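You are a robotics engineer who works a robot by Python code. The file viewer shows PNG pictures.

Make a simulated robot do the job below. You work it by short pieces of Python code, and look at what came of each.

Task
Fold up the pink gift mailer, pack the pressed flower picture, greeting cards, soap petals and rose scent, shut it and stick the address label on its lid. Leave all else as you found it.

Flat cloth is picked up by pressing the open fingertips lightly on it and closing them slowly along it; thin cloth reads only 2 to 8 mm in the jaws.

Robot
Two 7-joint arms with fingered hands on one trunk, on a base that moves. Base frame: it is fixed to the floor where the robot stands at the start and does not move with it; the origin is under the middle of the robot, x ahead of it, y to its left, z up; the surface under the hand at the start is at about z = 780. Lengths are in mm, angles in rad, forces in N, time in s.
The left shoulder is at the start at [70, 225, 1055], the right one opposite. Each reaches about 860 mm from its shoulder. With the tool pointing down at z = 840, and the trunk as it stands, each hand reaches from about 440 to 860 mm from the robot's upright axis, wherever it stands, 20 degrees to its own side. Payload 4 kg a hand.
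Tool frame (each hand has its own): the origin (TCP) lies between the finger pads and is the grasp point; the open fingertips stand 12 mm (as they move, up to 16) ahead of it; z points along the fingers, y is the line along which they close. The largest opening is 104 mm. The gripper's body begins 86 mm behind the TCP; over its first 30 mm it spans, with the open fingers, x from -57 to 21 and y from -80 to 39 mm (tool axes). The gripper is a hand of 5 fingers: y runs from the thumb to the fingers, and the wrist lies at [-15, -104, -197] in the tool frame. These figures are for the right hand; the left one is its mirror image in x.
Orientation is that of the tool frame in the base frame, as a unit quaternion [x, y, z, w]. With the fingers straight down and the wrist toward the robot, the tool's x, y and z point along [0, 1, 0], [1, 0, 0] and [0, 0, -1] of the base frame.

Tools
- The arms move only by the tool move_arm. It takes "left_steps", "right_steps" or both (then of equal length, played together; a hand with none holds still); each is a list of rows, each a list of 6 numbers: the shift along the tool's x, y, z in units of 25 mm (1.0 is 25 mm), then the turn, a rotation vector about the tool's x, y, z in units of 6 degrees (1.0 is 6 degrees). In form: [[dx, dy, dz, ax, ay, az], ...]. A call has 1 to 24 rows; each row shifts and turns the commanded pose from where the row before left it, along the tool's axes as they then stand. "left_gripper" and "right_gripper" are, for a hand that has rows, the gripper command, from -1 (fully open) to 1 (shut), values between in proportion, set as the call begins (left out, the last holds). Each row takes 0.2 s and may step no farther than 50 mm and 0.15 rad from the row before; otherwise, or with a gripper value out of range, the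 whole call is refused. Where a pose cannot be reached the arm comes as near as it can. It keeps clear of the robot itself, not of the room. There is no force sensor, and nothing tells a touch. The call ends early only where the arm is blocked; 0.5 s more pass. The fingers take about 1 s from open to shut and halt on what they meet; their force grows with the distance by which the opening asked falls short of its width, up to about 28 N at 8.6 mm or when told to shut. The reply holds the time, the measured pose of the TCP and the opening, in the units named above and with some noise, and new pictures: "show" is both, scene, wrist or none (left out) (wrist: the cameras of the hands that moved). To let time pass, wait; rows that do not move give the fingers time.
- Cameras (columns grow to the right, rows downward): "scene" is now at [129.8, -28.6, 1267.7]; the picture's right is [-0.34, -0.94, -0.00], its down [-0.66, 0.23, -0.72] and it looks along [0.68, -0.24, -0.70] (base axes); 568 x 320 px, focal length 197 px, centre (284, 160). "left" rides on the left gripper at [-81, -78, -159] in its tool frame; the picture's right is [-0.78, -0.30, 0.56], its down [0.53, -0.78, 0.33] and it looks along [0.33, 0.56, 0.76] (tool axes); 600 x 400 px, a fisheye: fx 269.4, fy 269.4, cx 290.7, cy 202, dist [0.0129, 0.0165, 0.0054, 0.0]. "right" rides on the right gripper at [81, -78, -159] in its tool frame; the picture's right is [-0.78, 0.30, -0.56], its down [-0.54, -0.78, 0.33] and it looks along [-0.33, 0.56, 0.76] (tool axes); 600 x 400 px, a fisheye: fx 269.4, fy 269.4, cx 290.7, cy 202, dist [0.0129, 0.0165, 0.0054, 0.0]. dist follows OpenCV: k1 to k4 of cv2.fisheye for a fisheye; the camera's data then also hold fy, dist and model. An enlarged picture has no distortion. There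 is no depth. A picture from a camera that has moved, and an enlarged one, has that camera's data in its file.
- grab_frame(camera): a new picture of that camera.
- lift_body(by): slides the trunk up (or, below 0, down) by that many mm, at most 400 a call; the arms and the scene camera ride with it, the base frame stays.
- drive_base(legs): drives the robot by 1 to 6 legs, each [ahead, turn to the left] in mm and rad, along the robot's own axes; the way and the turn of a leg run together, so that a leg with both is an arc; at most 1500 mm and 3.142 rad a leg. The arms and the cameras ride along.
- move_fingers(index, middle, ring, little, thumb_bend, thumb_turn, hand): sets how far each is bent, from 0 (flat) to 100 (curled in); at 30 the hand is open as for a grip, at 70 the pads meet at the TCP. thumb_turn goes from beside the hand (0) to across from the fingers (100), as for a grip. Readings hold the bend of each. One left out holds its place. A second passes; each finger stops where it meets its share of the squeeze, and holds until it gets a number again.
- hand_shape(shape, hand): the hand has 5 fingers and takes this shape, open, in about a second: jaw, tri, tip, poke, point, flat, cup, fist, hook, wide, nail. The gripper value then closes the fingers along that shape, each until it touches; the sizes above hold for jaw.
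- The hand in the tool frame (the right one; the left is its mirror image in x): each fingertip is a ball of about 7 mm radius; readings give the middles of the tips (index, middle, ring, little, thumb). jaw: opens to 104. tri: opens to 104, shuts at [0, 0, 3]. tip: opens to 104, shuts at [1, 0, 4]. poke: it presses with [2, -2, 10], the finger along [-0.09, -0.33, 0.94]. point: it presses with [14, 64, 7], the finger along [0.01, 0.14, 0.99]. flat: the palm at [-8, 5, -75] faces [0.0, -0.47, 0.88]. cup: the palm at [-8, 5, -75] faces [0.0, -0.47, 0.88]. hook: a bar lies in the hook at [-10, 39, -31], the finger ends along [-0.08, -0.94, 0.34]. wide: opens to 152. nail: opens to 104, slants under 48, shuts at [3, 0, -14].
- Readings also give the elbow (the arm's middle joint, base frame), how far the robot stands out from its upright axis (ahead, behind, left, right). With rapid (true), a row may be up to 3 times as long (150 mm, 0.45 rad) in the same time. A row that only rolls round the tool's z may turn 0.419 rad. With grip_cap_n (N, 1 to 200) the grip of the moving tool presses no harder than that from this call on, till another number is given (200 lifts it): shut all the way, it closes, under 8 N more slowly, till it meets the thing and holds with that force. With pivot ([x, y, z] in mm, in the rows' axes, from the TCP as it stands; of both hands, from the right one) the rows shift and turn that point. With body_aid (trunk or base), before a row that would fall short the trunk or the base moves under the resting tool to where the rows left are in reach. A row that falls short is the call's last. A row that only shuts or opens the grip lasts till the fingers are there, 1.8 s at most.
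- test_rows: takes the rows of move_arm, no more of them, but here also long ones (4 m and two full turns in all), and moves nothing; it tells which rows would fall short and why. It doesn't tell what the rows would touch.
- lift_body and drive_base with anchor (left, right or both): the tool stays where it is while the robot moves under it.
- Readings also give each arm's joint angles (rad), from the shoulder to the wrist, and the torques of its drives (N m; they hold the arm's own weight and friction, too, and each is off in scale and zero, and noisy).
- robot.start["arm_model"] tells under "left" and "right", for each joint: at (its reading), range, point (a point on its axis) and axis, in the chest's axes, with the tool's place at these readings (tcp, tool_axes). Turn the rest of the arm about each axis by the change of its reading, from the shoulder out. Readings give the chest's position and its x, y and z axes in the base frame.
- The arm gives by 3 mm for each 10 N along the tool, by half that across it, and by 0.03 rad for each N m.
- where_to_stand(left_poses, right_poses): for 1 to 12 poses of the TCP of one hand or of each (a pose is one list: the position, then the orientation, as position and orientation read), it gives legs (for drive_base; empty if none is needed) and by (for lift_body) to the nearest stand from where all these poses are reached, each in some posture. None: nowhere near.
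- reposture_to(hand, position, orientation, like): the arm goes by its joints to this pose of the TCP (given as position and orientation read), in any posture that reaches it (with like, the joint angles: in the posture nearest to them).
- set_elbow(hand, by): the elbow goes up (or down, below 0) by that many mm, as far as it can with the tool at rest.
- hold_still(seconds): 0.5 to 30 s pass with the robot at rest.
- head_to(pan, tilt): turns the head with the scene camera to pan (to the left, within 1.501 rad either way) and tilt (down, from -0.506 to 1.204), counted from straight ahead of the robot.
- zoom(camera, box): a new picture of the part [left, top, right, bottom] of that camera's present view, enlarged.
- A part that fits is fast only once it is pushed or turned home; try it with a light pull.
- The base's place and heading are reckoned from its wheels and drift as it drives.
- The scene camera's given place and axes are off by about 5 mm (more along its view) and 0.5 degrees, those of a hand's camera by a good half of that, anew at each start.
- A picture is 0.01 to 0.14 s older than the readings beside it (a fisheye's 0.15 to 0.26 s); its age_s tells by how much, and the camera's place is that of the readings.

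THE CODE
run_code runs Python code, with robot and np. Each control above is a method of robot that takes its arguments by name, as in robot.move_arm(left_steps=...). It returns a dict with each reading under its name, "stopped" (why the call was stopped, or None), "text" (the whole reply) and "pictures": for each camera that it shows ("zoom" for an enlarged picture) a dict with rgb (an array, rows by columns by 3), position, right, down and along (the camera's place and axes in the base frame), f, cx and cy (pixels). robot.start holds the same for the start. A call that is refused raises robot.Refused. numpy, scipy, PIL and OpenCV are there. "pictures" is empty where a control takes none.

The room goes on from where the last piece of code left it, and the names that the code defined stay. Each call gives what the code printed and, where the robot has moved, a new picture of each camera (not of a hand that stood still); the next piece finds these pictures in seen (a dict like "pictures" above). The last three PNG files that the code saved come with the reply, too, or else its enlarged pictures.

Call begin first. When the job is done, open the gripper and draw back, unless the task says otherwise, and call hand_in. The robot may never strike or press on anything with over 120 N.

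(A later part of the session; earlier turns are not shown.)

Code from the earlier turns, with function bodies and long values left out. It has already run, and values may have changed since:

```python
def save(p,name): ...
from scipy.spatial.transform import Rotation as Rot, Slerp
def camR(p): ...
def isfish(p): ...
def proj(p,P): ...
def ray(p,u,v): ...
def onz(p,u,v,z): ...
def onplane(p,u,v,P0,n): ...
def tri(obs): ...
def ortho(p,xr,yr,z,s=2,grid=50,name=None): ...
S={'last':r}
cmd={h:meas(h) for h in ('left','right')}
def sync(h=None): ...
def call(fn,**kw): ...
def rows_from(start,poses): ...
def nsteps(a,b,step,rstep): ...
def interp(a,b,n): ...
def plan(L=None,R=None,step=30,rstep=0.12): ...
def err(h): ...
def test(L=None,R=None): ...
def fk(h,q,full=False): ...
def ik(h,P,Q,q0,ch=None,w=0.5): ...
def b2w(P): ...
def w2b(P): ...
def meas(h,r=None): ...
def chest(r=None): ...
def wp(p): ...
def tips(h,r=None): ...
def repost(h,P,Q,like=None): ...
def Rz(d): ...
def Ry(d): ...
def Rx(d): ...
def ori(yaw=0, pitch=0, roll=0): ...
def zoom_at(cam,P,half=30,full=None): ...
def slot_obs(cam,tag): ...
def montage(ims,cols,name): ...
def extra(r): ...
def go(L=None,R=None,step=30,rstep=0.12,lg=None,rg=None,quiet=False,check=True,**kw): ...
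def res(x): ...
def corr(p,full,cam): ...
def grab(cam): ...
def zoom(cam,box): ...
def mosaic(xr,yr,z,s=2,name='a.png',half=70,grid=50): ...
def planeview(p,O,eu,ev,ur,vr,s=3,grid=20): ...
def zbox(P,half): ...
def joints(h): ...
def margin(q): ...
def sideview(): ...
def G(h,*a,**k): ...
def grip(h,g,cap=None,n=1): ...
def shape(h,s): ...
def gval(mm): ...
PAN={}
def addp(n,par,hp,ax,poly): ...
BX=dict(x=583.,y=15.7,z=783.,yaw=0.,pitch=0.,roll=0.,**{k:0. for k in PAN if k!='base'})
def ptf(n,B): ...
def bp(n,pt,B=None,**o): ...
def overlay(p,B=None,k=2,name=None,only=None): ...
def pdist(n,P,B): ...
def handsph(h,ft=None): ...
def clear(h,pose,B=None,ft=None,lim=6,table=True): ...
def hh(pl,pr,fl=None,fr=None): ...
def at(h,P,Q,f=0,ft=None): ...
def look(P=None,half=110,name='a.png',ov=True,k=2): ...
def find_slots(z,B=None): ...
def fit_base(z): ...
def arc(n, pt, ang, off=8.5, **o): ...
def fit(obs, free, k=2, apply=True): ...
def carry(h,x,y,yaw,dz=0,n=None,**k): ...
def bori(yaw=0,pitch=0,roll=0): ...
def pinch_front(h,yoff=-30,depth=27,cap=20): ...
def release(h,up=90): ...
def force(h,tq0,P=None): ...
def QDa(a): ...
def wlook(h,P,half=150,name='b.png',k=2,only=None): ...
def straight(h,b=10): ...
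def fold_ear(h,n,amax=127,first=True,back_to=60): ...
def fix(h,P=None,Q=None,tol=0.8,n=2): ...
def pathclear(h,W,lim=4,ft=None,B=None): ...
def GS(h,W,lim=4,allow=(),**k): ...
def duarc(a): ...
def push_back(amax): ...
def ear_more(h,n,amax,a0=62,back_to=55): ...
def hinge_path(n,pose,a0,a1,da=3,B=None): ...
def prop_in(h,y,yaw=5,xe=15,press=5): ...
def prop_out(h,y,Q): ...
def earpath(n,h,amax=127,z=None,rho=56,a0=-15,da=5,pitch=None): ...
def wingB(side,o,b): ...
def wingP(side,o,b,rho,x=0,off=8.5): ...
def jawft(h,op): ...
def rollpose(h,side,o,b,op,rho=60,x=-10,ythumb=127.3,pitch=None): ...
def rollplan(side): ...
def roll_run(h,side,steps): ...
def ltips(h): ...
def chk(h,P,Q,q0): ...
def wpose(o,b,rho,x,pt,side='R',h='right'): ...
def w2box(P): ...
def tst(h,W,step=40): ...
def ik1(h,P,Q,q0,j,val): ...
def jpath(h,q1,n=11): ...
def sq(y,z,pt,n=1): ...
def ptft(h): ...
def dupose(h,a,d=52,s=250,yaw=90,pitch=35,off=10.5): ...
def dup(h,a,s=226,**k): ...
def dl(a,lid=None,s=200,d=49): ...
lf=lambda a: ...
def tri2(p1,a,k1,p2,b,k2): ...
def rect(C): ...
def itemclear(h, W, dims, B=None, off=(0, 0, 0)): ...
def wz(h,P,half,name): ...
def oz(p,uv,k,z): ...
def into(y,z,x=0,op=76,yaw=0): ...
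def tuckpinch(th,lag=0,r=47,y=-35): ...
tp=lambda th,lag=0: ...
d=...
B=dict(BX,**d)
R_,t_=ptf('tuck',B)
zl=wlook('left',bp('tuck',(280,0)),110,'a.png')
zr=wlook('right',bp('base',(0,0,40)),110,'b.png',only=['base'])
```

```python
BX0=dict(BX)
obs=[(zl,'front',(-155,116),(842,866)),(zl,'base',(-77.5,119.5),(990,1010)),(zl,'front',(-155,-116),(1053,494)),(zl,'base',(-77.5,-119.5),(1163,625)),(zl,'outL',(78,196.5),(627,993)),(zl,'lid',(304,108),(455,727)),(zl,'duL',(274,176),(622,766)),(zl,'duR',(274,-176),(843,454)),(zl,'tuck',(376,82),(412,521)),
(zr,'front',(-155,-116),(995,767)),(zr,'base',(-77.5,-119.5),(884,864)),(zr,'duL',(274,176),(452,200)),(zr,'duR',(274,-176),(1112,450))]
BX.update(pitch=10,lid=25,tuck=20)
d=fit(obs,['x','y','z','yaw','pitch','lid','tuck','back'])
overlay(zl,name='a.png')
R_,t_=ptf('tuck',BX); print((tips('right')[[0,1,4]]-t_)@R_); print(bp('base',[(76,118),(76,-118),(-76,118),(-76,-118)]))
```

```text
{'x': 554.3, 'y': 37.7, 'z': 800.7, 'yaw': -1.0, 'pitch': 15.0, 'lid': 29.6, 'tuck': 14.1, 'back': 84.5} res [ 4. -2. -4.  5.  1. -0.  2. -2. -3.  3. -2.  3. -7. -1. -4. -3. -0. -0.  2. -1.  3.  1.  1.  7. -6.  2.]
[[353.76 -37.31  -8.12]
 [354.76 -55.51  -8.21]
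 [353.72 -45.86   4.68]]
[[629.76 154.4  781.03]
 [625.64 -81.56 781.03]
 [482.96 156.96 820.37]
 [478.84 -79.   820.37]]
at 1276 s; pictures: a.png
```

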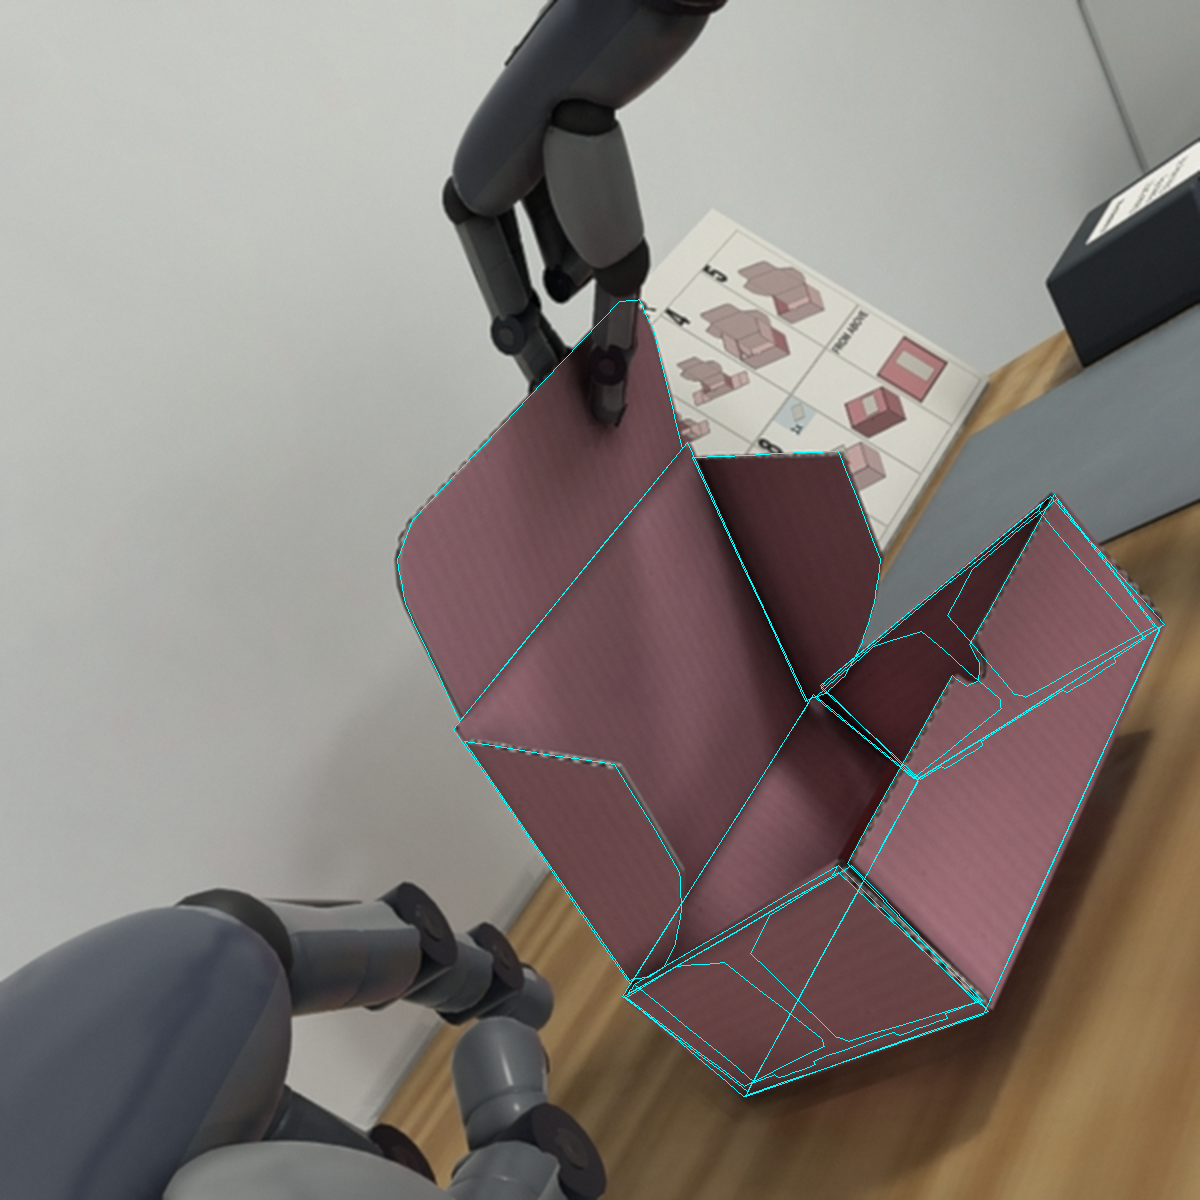

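```python
edge=bp('base',(77.5,0,-1.5)); B1=dict(BX)
def stateB(pitch,lid,tuck,back=None):
    B=dict(B1,pitch=pitch,lid=lid,tuck=tuck,back=back or B1['back']); e=bp('base',(77.5,0,-1.5),B); B['x']+=edge[0]-e[0]; B['y']+=edge[1]-e[1]; B['z']+=781.5-e[2]; return B
sync('right'); p0,Q0=cmd['right']; R_,t_=ptf('tuck',B1); loc=R_.T@(p0-t_); print(loc,edge)
Ws=[]
for t in np.linspace(0,1,9)[1:]:
    B=stateB(15*(1-t),29.6-t*10,14.1-t*4,84.5+1.5*t); R2,t2=ptf('tuck',B); Ws.append((R2@loc+t2+[0,0,-1.5*(1-t)],Rot.from_matrix(R2@R_.T)*Q0))
print(p0,Ws[-1][0])
G('right',Ws,step=2,rstep=0.02)
BX.update(B)
zl=wlook('left',bp('tuck',(280,0)),110,'a.png')
zr=wlook('right',bp('base',(0,0,40)),110,'b.png',only=['base'])
```

```text
[357.08 -44.23  -2.06] [628.76  36.4  779.19]
[ 611.51   -7.54 1051.8 ] [ 570.44   -6.82 1054.01]
right at [ 571.97   -7.78 1049.7 ] err [ 1.53 -0.96 -4.31] [0.03 0.21 0.23] open 0.4
at 1281 s; pictures: scene, right, a.png, b.png
```

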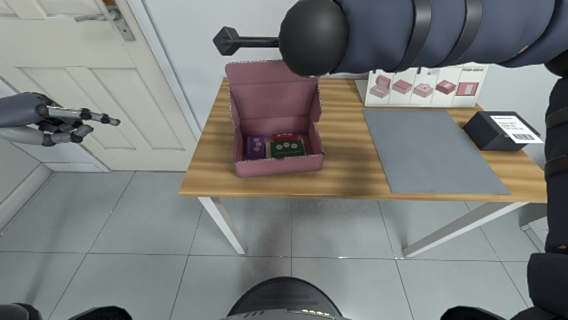

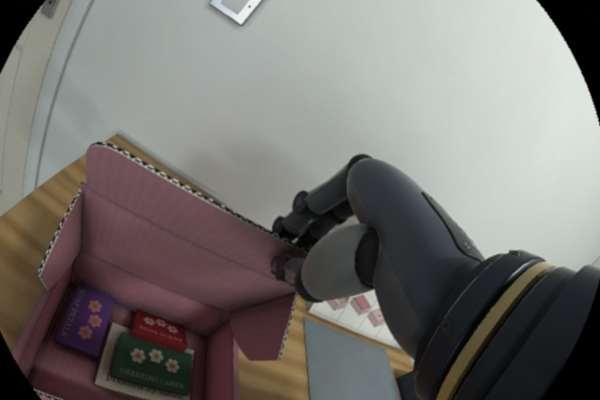

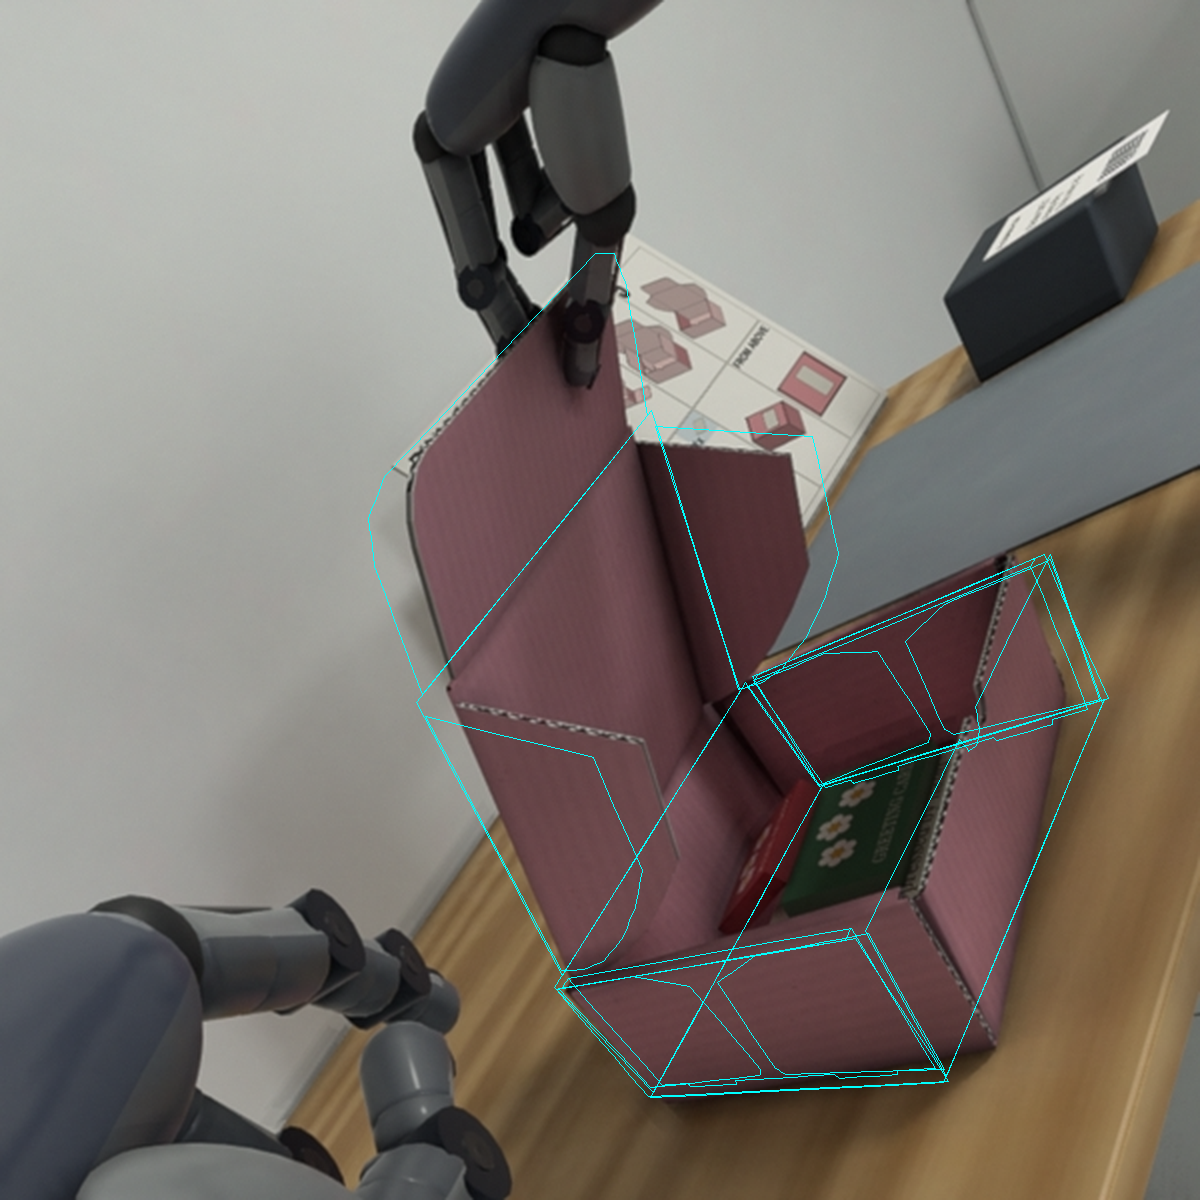

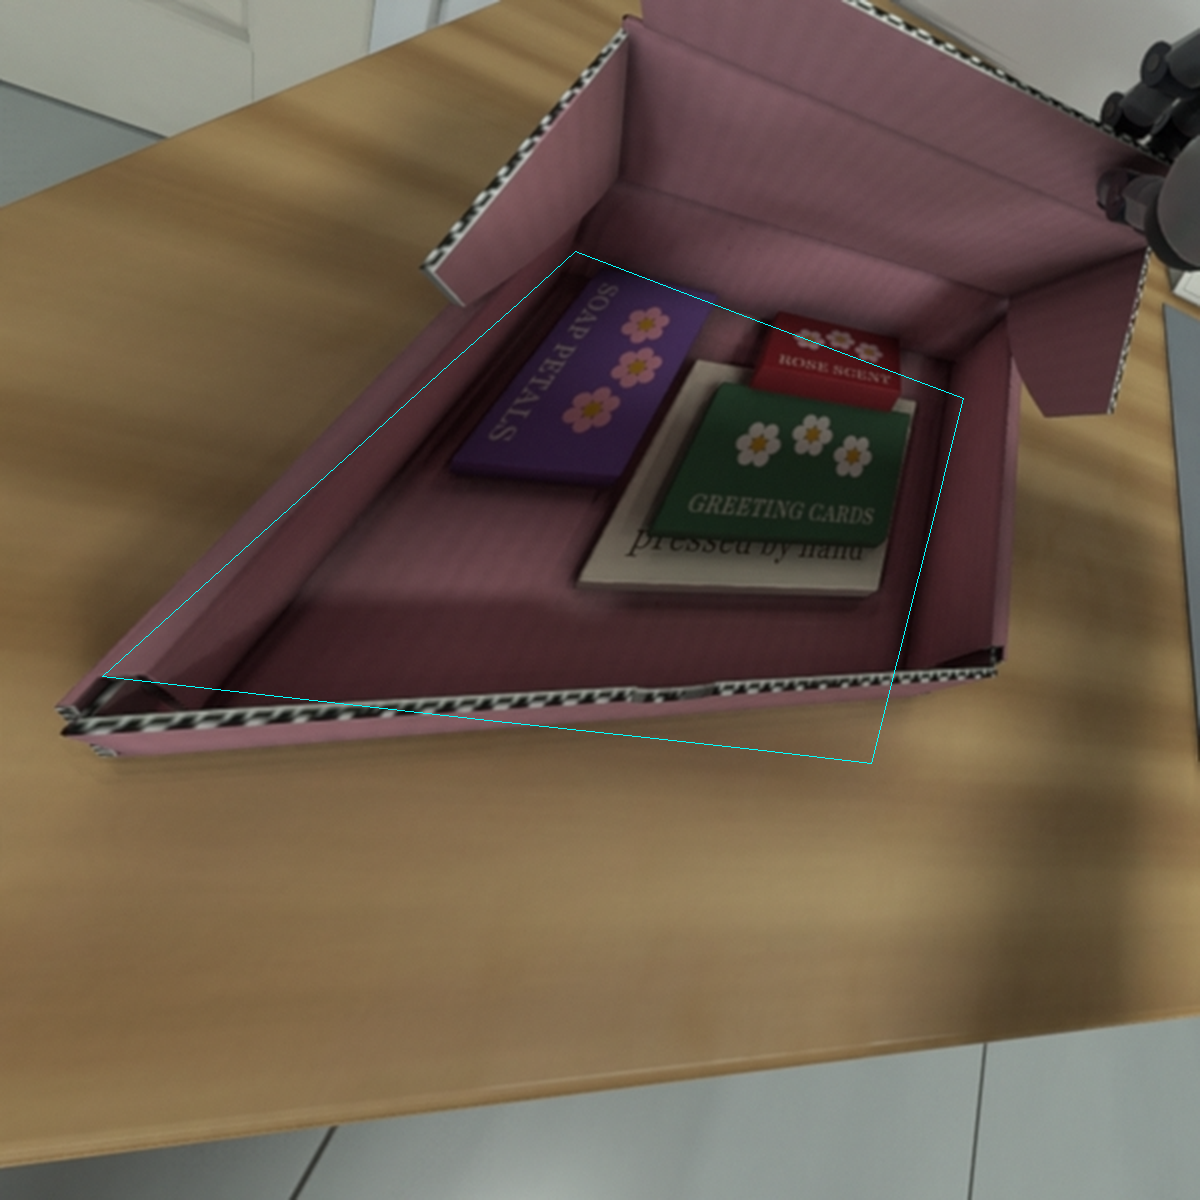

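```python
obs=[(zl,'front',(-155,116),(908,895)),(zl,'base',(-77.5,119.5),(995,1045)),(zl,'front',(-155,-116),(1012,558)),(zl,'base',(-77.5,-119.5),(1063,693)),(zl,'outL',(78,196.5),(562,985)),(zl,'lid',(304,108),(448,688)),(zl,'duL',(274,176),(643,740)),(zl,'duR',(274,-176),(792,454)),(zl,'tuck',(376,82),(422,455)),
(zr,'front',(-155,116),(66,730)),(zr,'front',(-155,-116),(996,672)),(zr,'duL',(274,176),(424,268)),(zr,'duR',(274,-176),(1112,412))]
d=fit(obs,['x','y','z','yaw','pitch','roll','lid','tuck','back'])
overlay(zl,name='a.png'); print(bp('base',[(76,118),(76,-118),(-76,118),(-76,-118)]))
R_,t_=ptf('tuck',BX); print((tips('right')[[0,1,4]]-t_)@R_)
```

```text
{'x': 556.5, 'y': 32.8, 'z': 784.3, 'yaw': 7.3, 'pitch': -1.3, 'roll': -0.3, 'lid': 24.6, 'tuck': 7.0, 'back': 83.8} res [ 7. -1. -6.  6. -0. -4.  2.  0.  7.  6. -1.  1. -1.  1. -1.  1. -1. -6. -2. -4.  5. -2.  2.  1. -1.  1.]
[[616.89 159.5  785.41]
 [646.84 -74.59 786.64]
 [466.16 140.19 781.96]
 [496.11 -93.9  783.19]]
[[351.03 -35.27  -3.64]
 [351.93 -56.55  -3.93]
 [350.32 -45.67   8.78]]
at 1281 s; pictures: a.png
```

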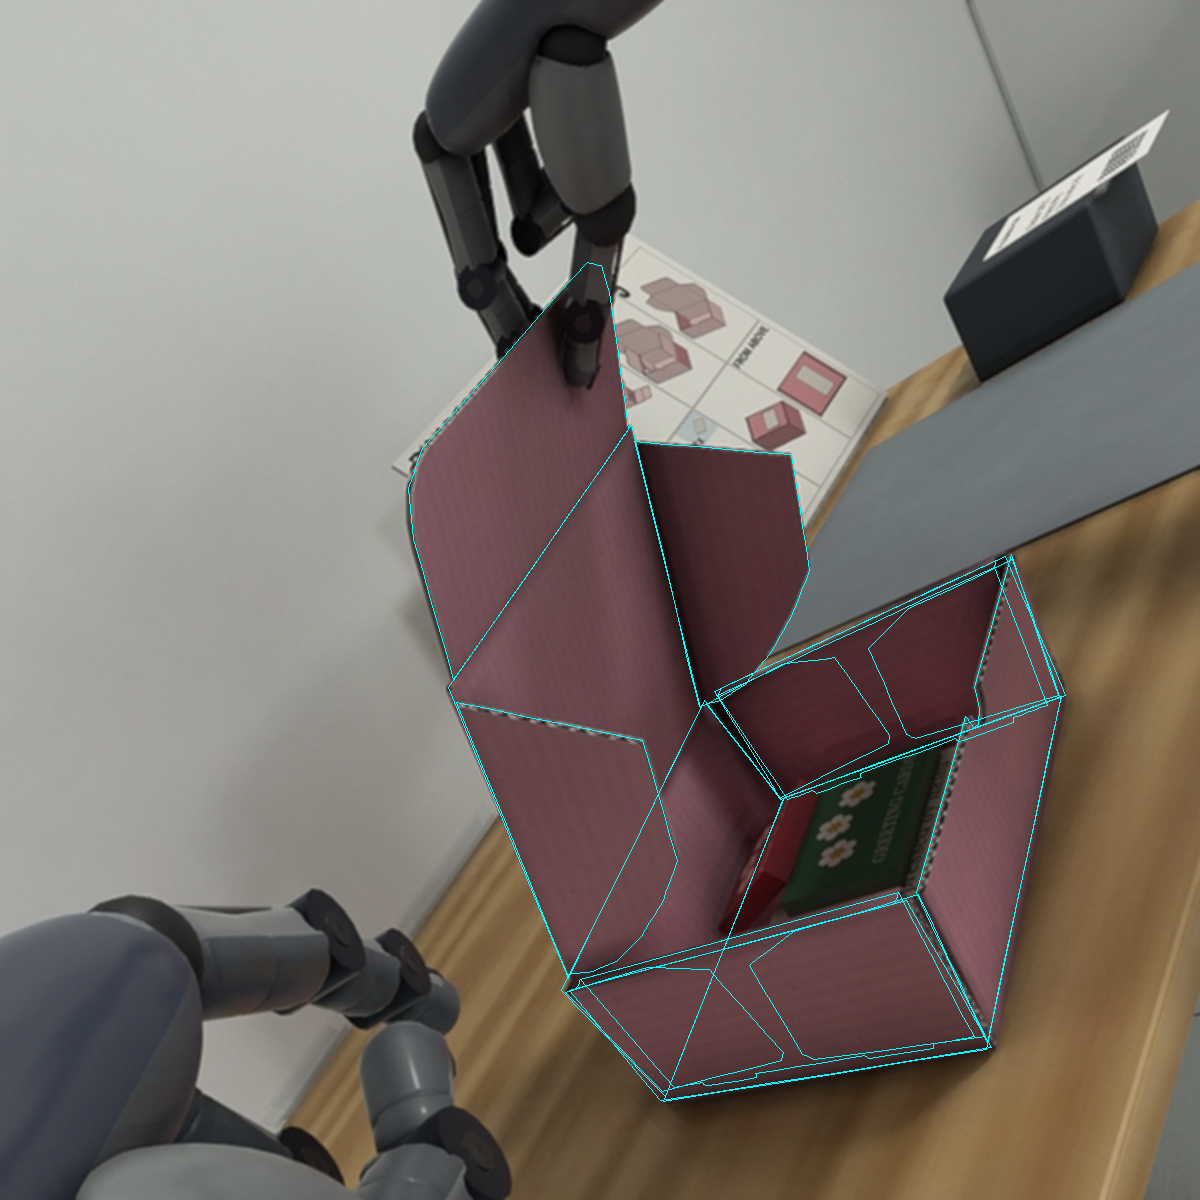

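```python
sync('right')
G('right',[(cmd['right'][0]+[0,0,-2.5],Rz(6)*cmd['right'][1])],step=1.5,rstep=0.03)
BX.update(z=783.0,pitch=0,roll=0,back=85,lid=24); RB=Rz(BX['yaw'])
G('right',hinge_path('lid',cmd['right'],24,-4,da=2),step=5,rstep=0.04)
BX['lid']=-4
zl=wlook('left',bp('tuck',(280,0)),110,'a.png')
grip('right',gval(12),n=2); grip('right',gval(50),n=2)
G('right',[(cmd['right'][0]+[0,0,60],cmd['right'][1])],step=12)
BX.update(lid=2,tuck=4)
zr=wlook('right',bp('base',(20,0,60)),110,'b.png')
z=look([560,35,880],110,'c.png')
```

```text
right at [ 572.21   -8.33 1049.7 ] err [ 0.24 -0.55  2.5 ] [-0.39 -0.06 -0.38] open 0.3
right at [ 668.97    2.35 1060.4 ] err [ 1.72 -2.08  0.94] [-0.38 -0.35 -0.14] open 0.3
right opening 12.3 {}
right opening 49.8 {}
right at [ 667.43    5.06 1119.7 ] err [0.19 0.63 0.24] [-0.38 -0.35 -0.14] open 50.5
at 1293 s; pictures: scene, right, a.png, b.png, c.png
```

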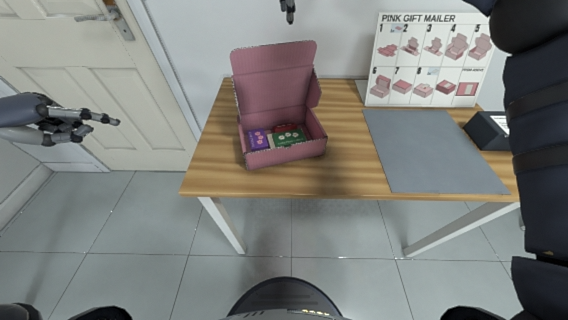

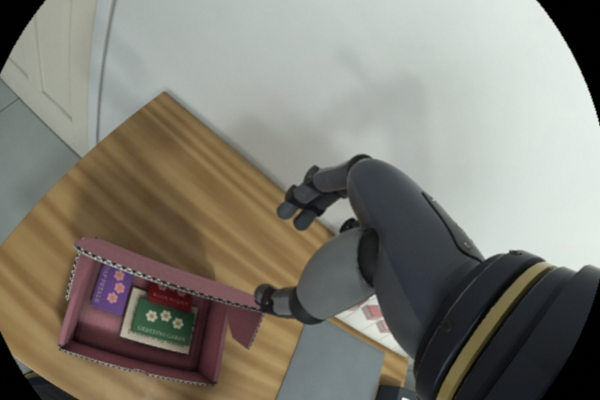

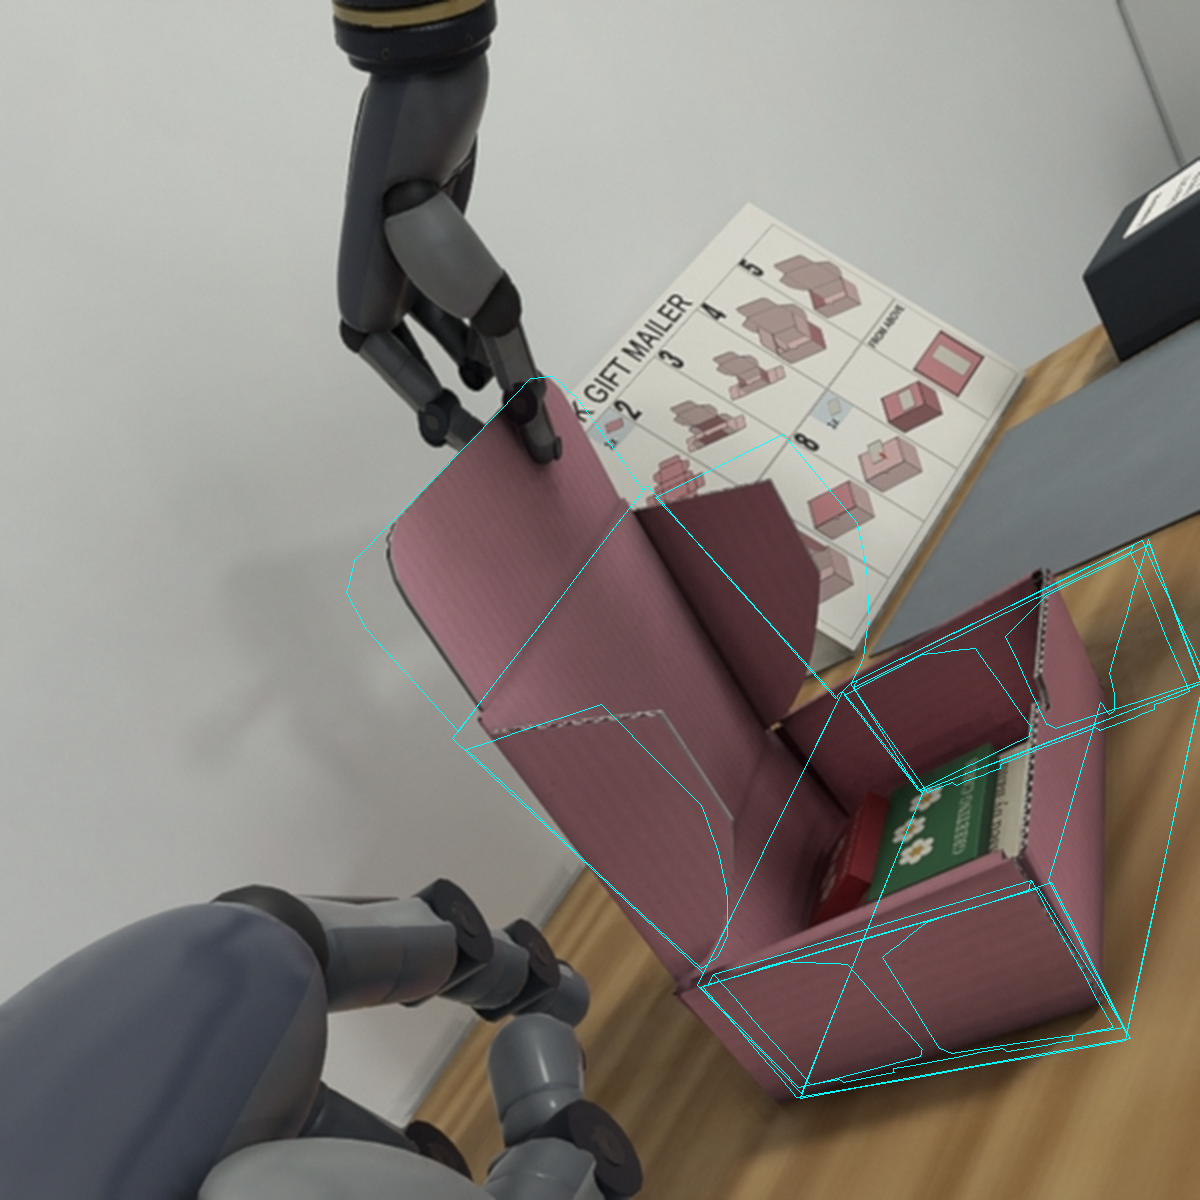

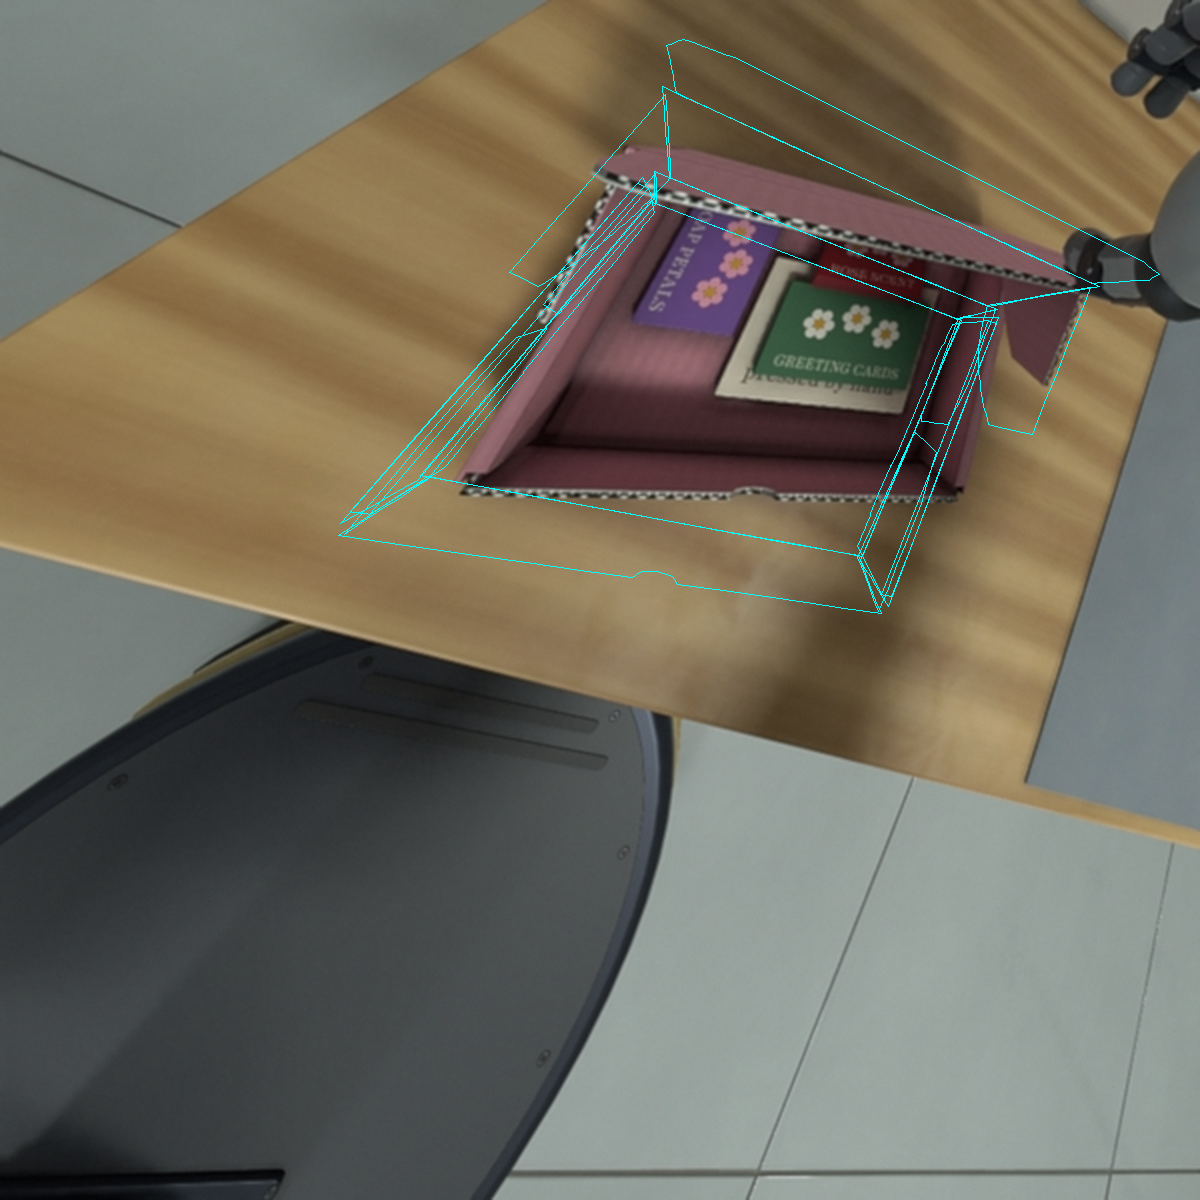

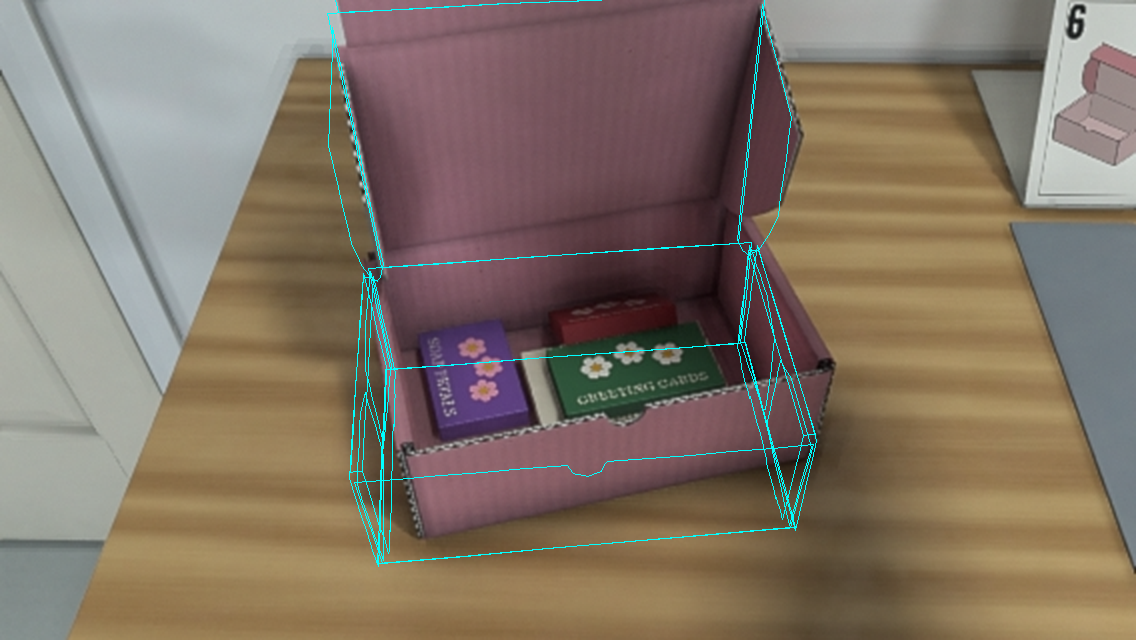

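```python
BX.update(x=585,y=20,yaw=16,lid=12,tuck=12)
obs=[(z,'front',(-155,116),(405,453)),(z,'base',(-77.5,119.5),(419,539)),(z,'front',(-155,-116),(829,367)),(z,'outL',(78,196.5),(368,257)),(z,'lid',(304,108),(337,49)),(z,'duR',(274,-176),(802,130)),(z,'duL',(274,176),(364,200)),
(zr,'front',(-155,116),(462,492)),(zr,'front',(-155,-116),(960,498)),(zr,'duL',(274,176),(543,320)),(zr,'duR',(274,-176),(1046,384)),(zr,'lid',(304,108),(627,148)),(zr,'tuck',(376,82),(640,183))]
d=fit(obs,['x','y','yaw','lid','tuck','back','front']); RB=Rz(BX['yaw'])
GS('right',[(np.array([600,-120,1125.]),ori(5)),(np.array([500,-200,1060.]),ori(15))],step=25); sync('right'); print(joints('right'))
z=look([580,20,900],120,'a.png')
zr=wlook('right',bp('base',(20,0,60)),110,'b.png')
```

```text
{'x': 592.2, 'y': 27.5, 'yaw': 16.7, 'lid': 20.3, 'tuck': 5.7, 'back': 83.0, 'front': 87.2} res [-1. -3.  0. -0.  0. -3. -6.  1. -5. -3. -7.  2.  1.  2. -5.  0. -0. -0. -6.  1. -2. -0. -4. -5. 18. 10.]
right at [ 498.13 -197.57 1060.  ] err [-1.87  2.43  0.  ] [-0.36  0.04 -0.18] open 50.5
[ 1.96  1.03 -1.33  2.06  1.55 -1.54  0.82]
at 1296 s; pictures: scene, right, a.png, b.png
```

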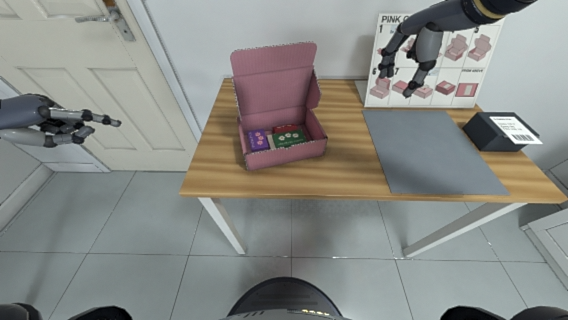

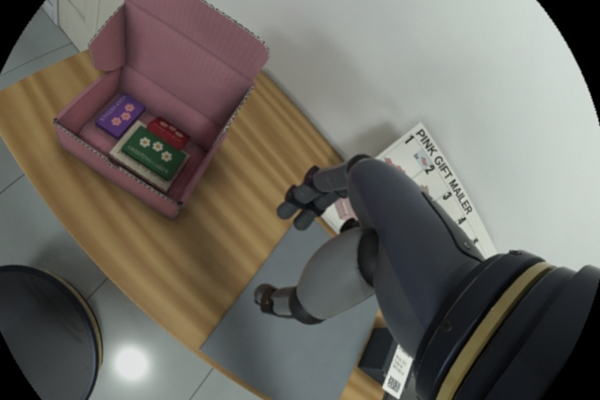

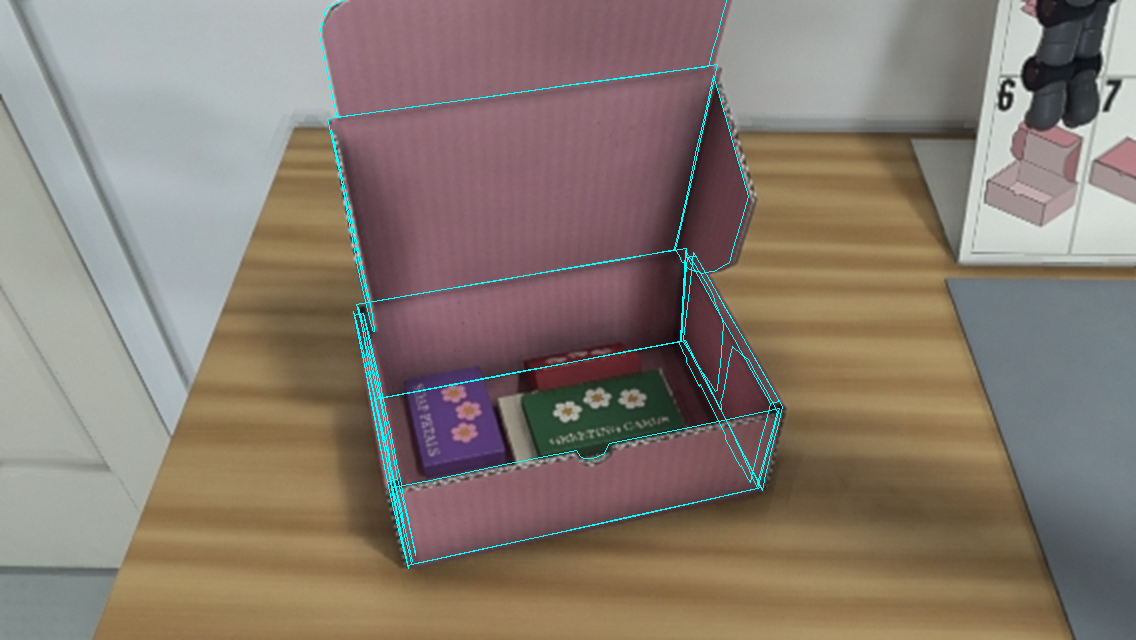

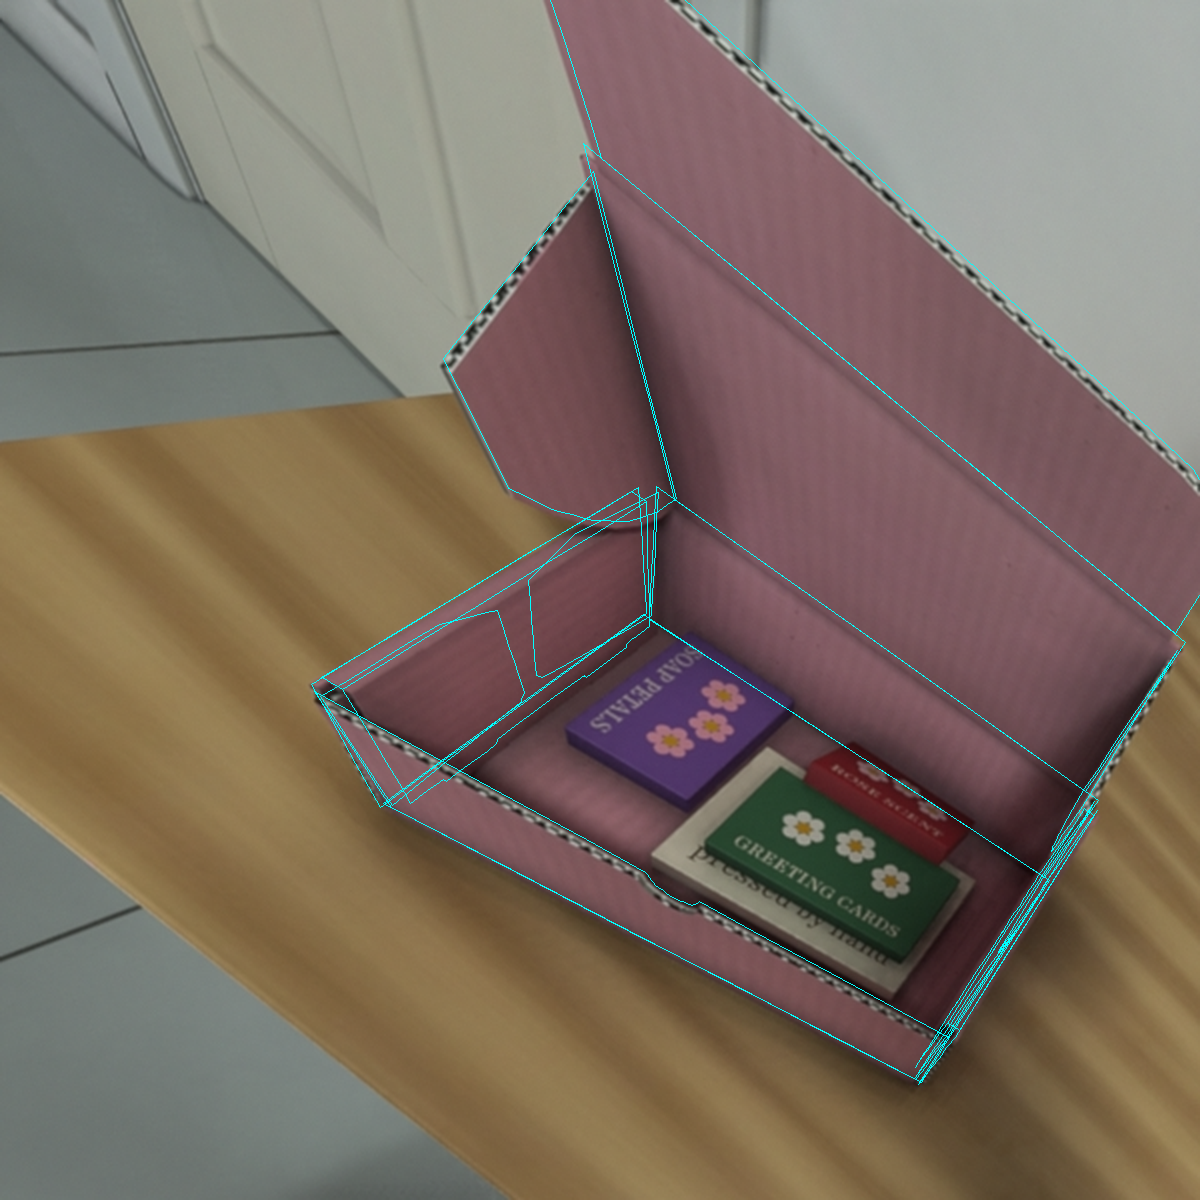

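```python
P=bp('base',(45,-20,20))
z1=look(P,40,'a.png',ov=False)
z2=wz('right',P,42,'b.png')
zl=wlook('left',bp('base',(70,118,45)),50,'c.png',only=['back','outL'])
```

```text
at 1296 s; pictures: a.png, b.png, c.png
```

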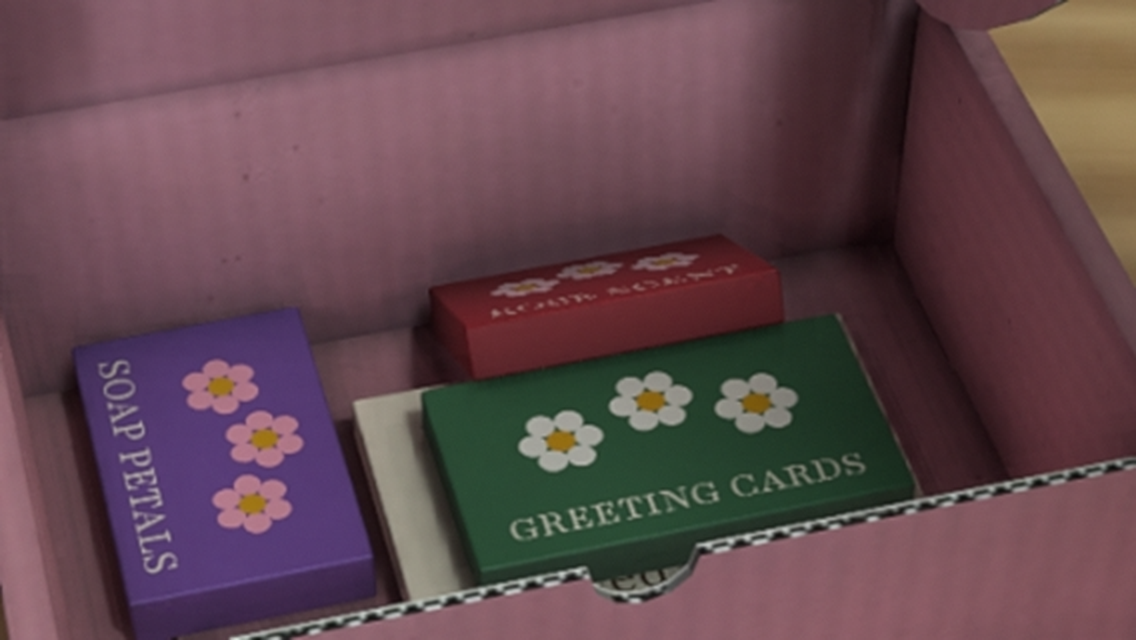

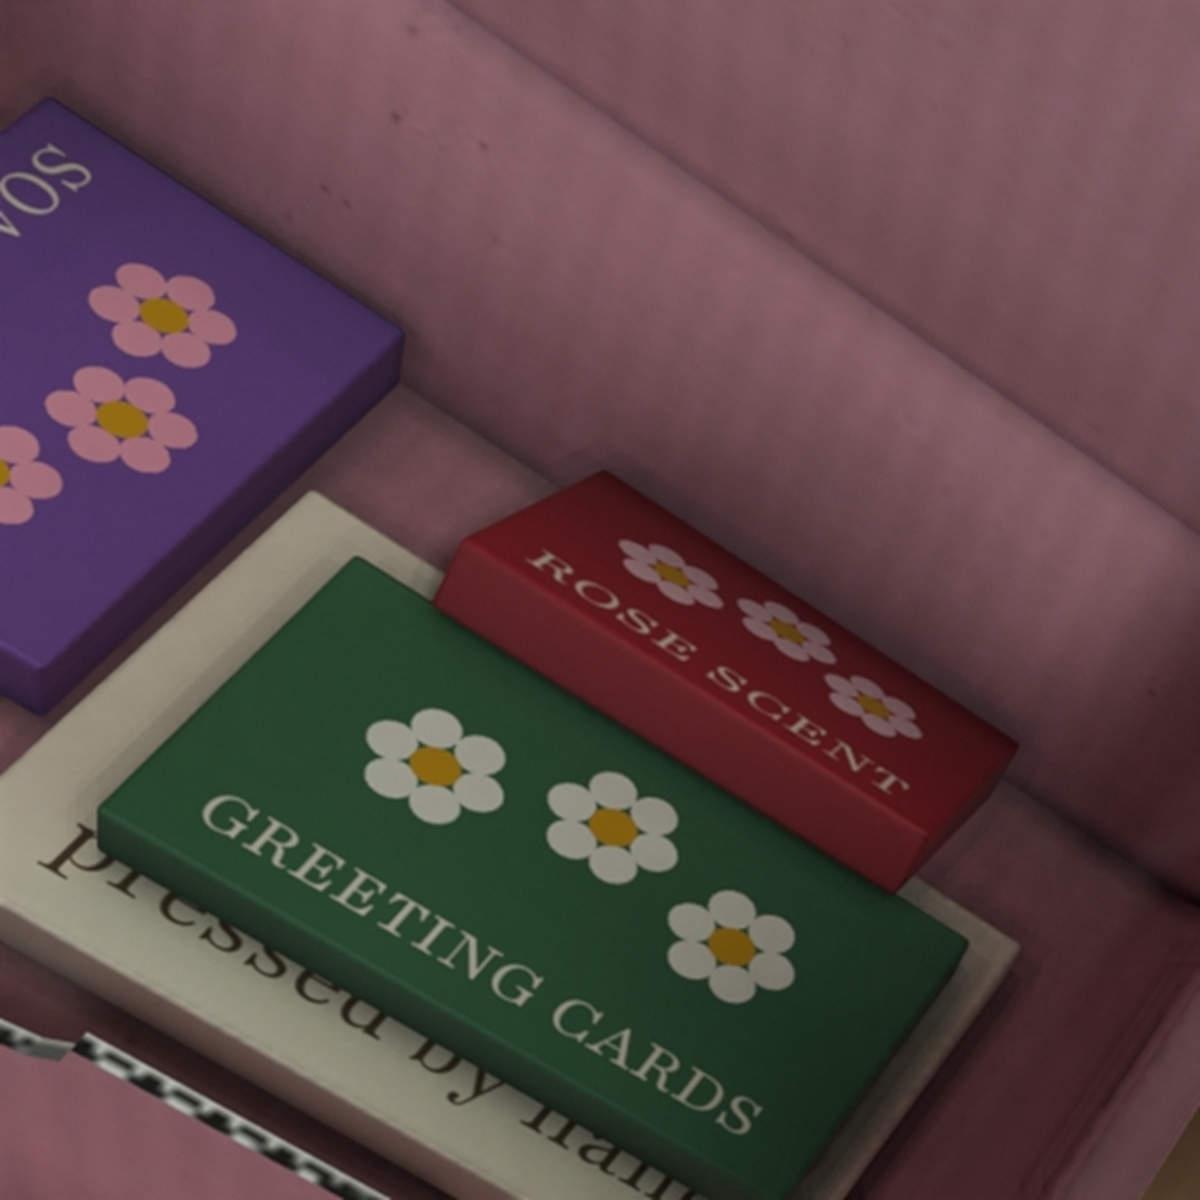

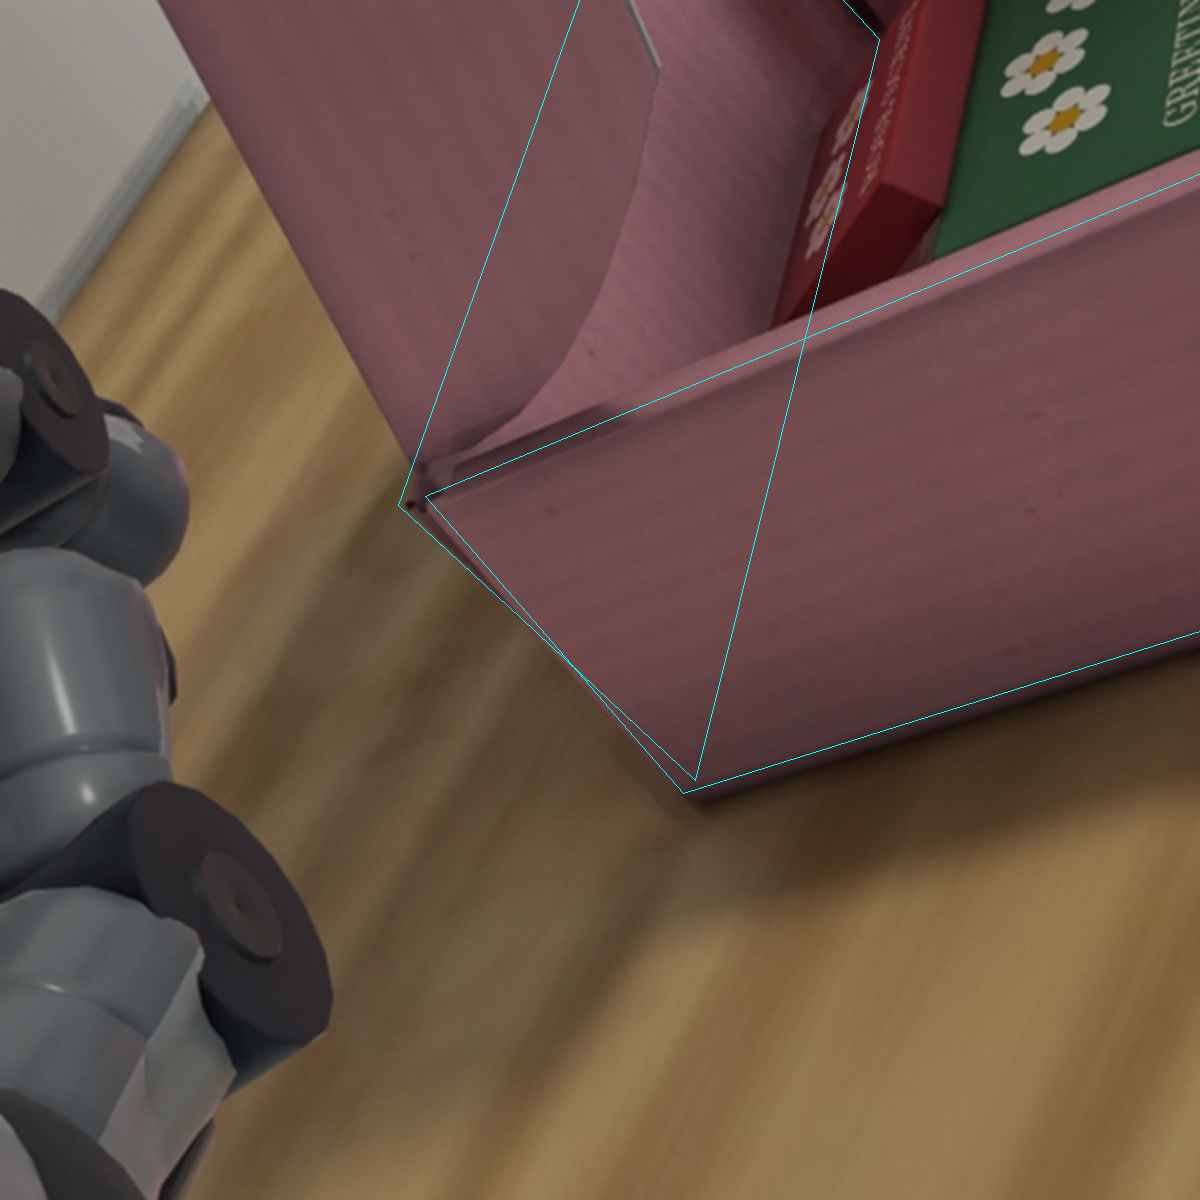

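```python
k2=1200/z2['rgb'].shape[1]
for n,a,b in (('rose bl',(430,290),(604,470)),('rose br',(721,235),(1019,745)),('rose fl',(467,328),(463,540)),('rose fr',(778,268),(925,830)),('rose fl bottom',(473,379),(435,604)),('cards bl',(422,392),(356,556)),('cards br',(837,313),(968,943)),('cards fl',(478,570),(98,806)),('pic bl',(354,401),(311,489)),('soap br',(299,309),(404,333)),('soap fr',(372,558),(40,670)),('soap bl',(74,347),(49,96))):
    X,e=tri2(z1,a,2,z2,b,k2); print(n,w2box(X).round(1),e)
print(w2box(oz(z2,(1020,946),k2,795)))
```

```text
rose bl [74.4  7.4 11.1] [0.2, 0.2]
rose br [ 73.7 -66.6  11.6] [0.1, 0.1]
rose fl [31.4  7.6 37.1] [0.0, 0.0]
rose fr [ 30.5 -65.8  38.8] [0.5, 0.5]
rose fl bottom [26.6  7.7 25.5] [0.0, 0.0]
cards bl [27.2 19.7 24.1] [0.1, 0.1]
cards br [ 25.1 -79.3  26. ] [0.3, 0.3]
cards fl [-29.   20.4  23.6] [0.0, 0.0]
pic bl [40.2 33.6 12.6] [0.1, 0.1]
soap br [73.6 39.8 13.5] [0.2, 0.2]
soap fr [-10.1  40.4  13.4] [0.0, 0.0]
soap bl [74.1 93.9 13.9] [0.1, 0.1]
[ 38.95 -85.08  12.  ]
at 1296 s; pictures: none, as the robot has not moved
```

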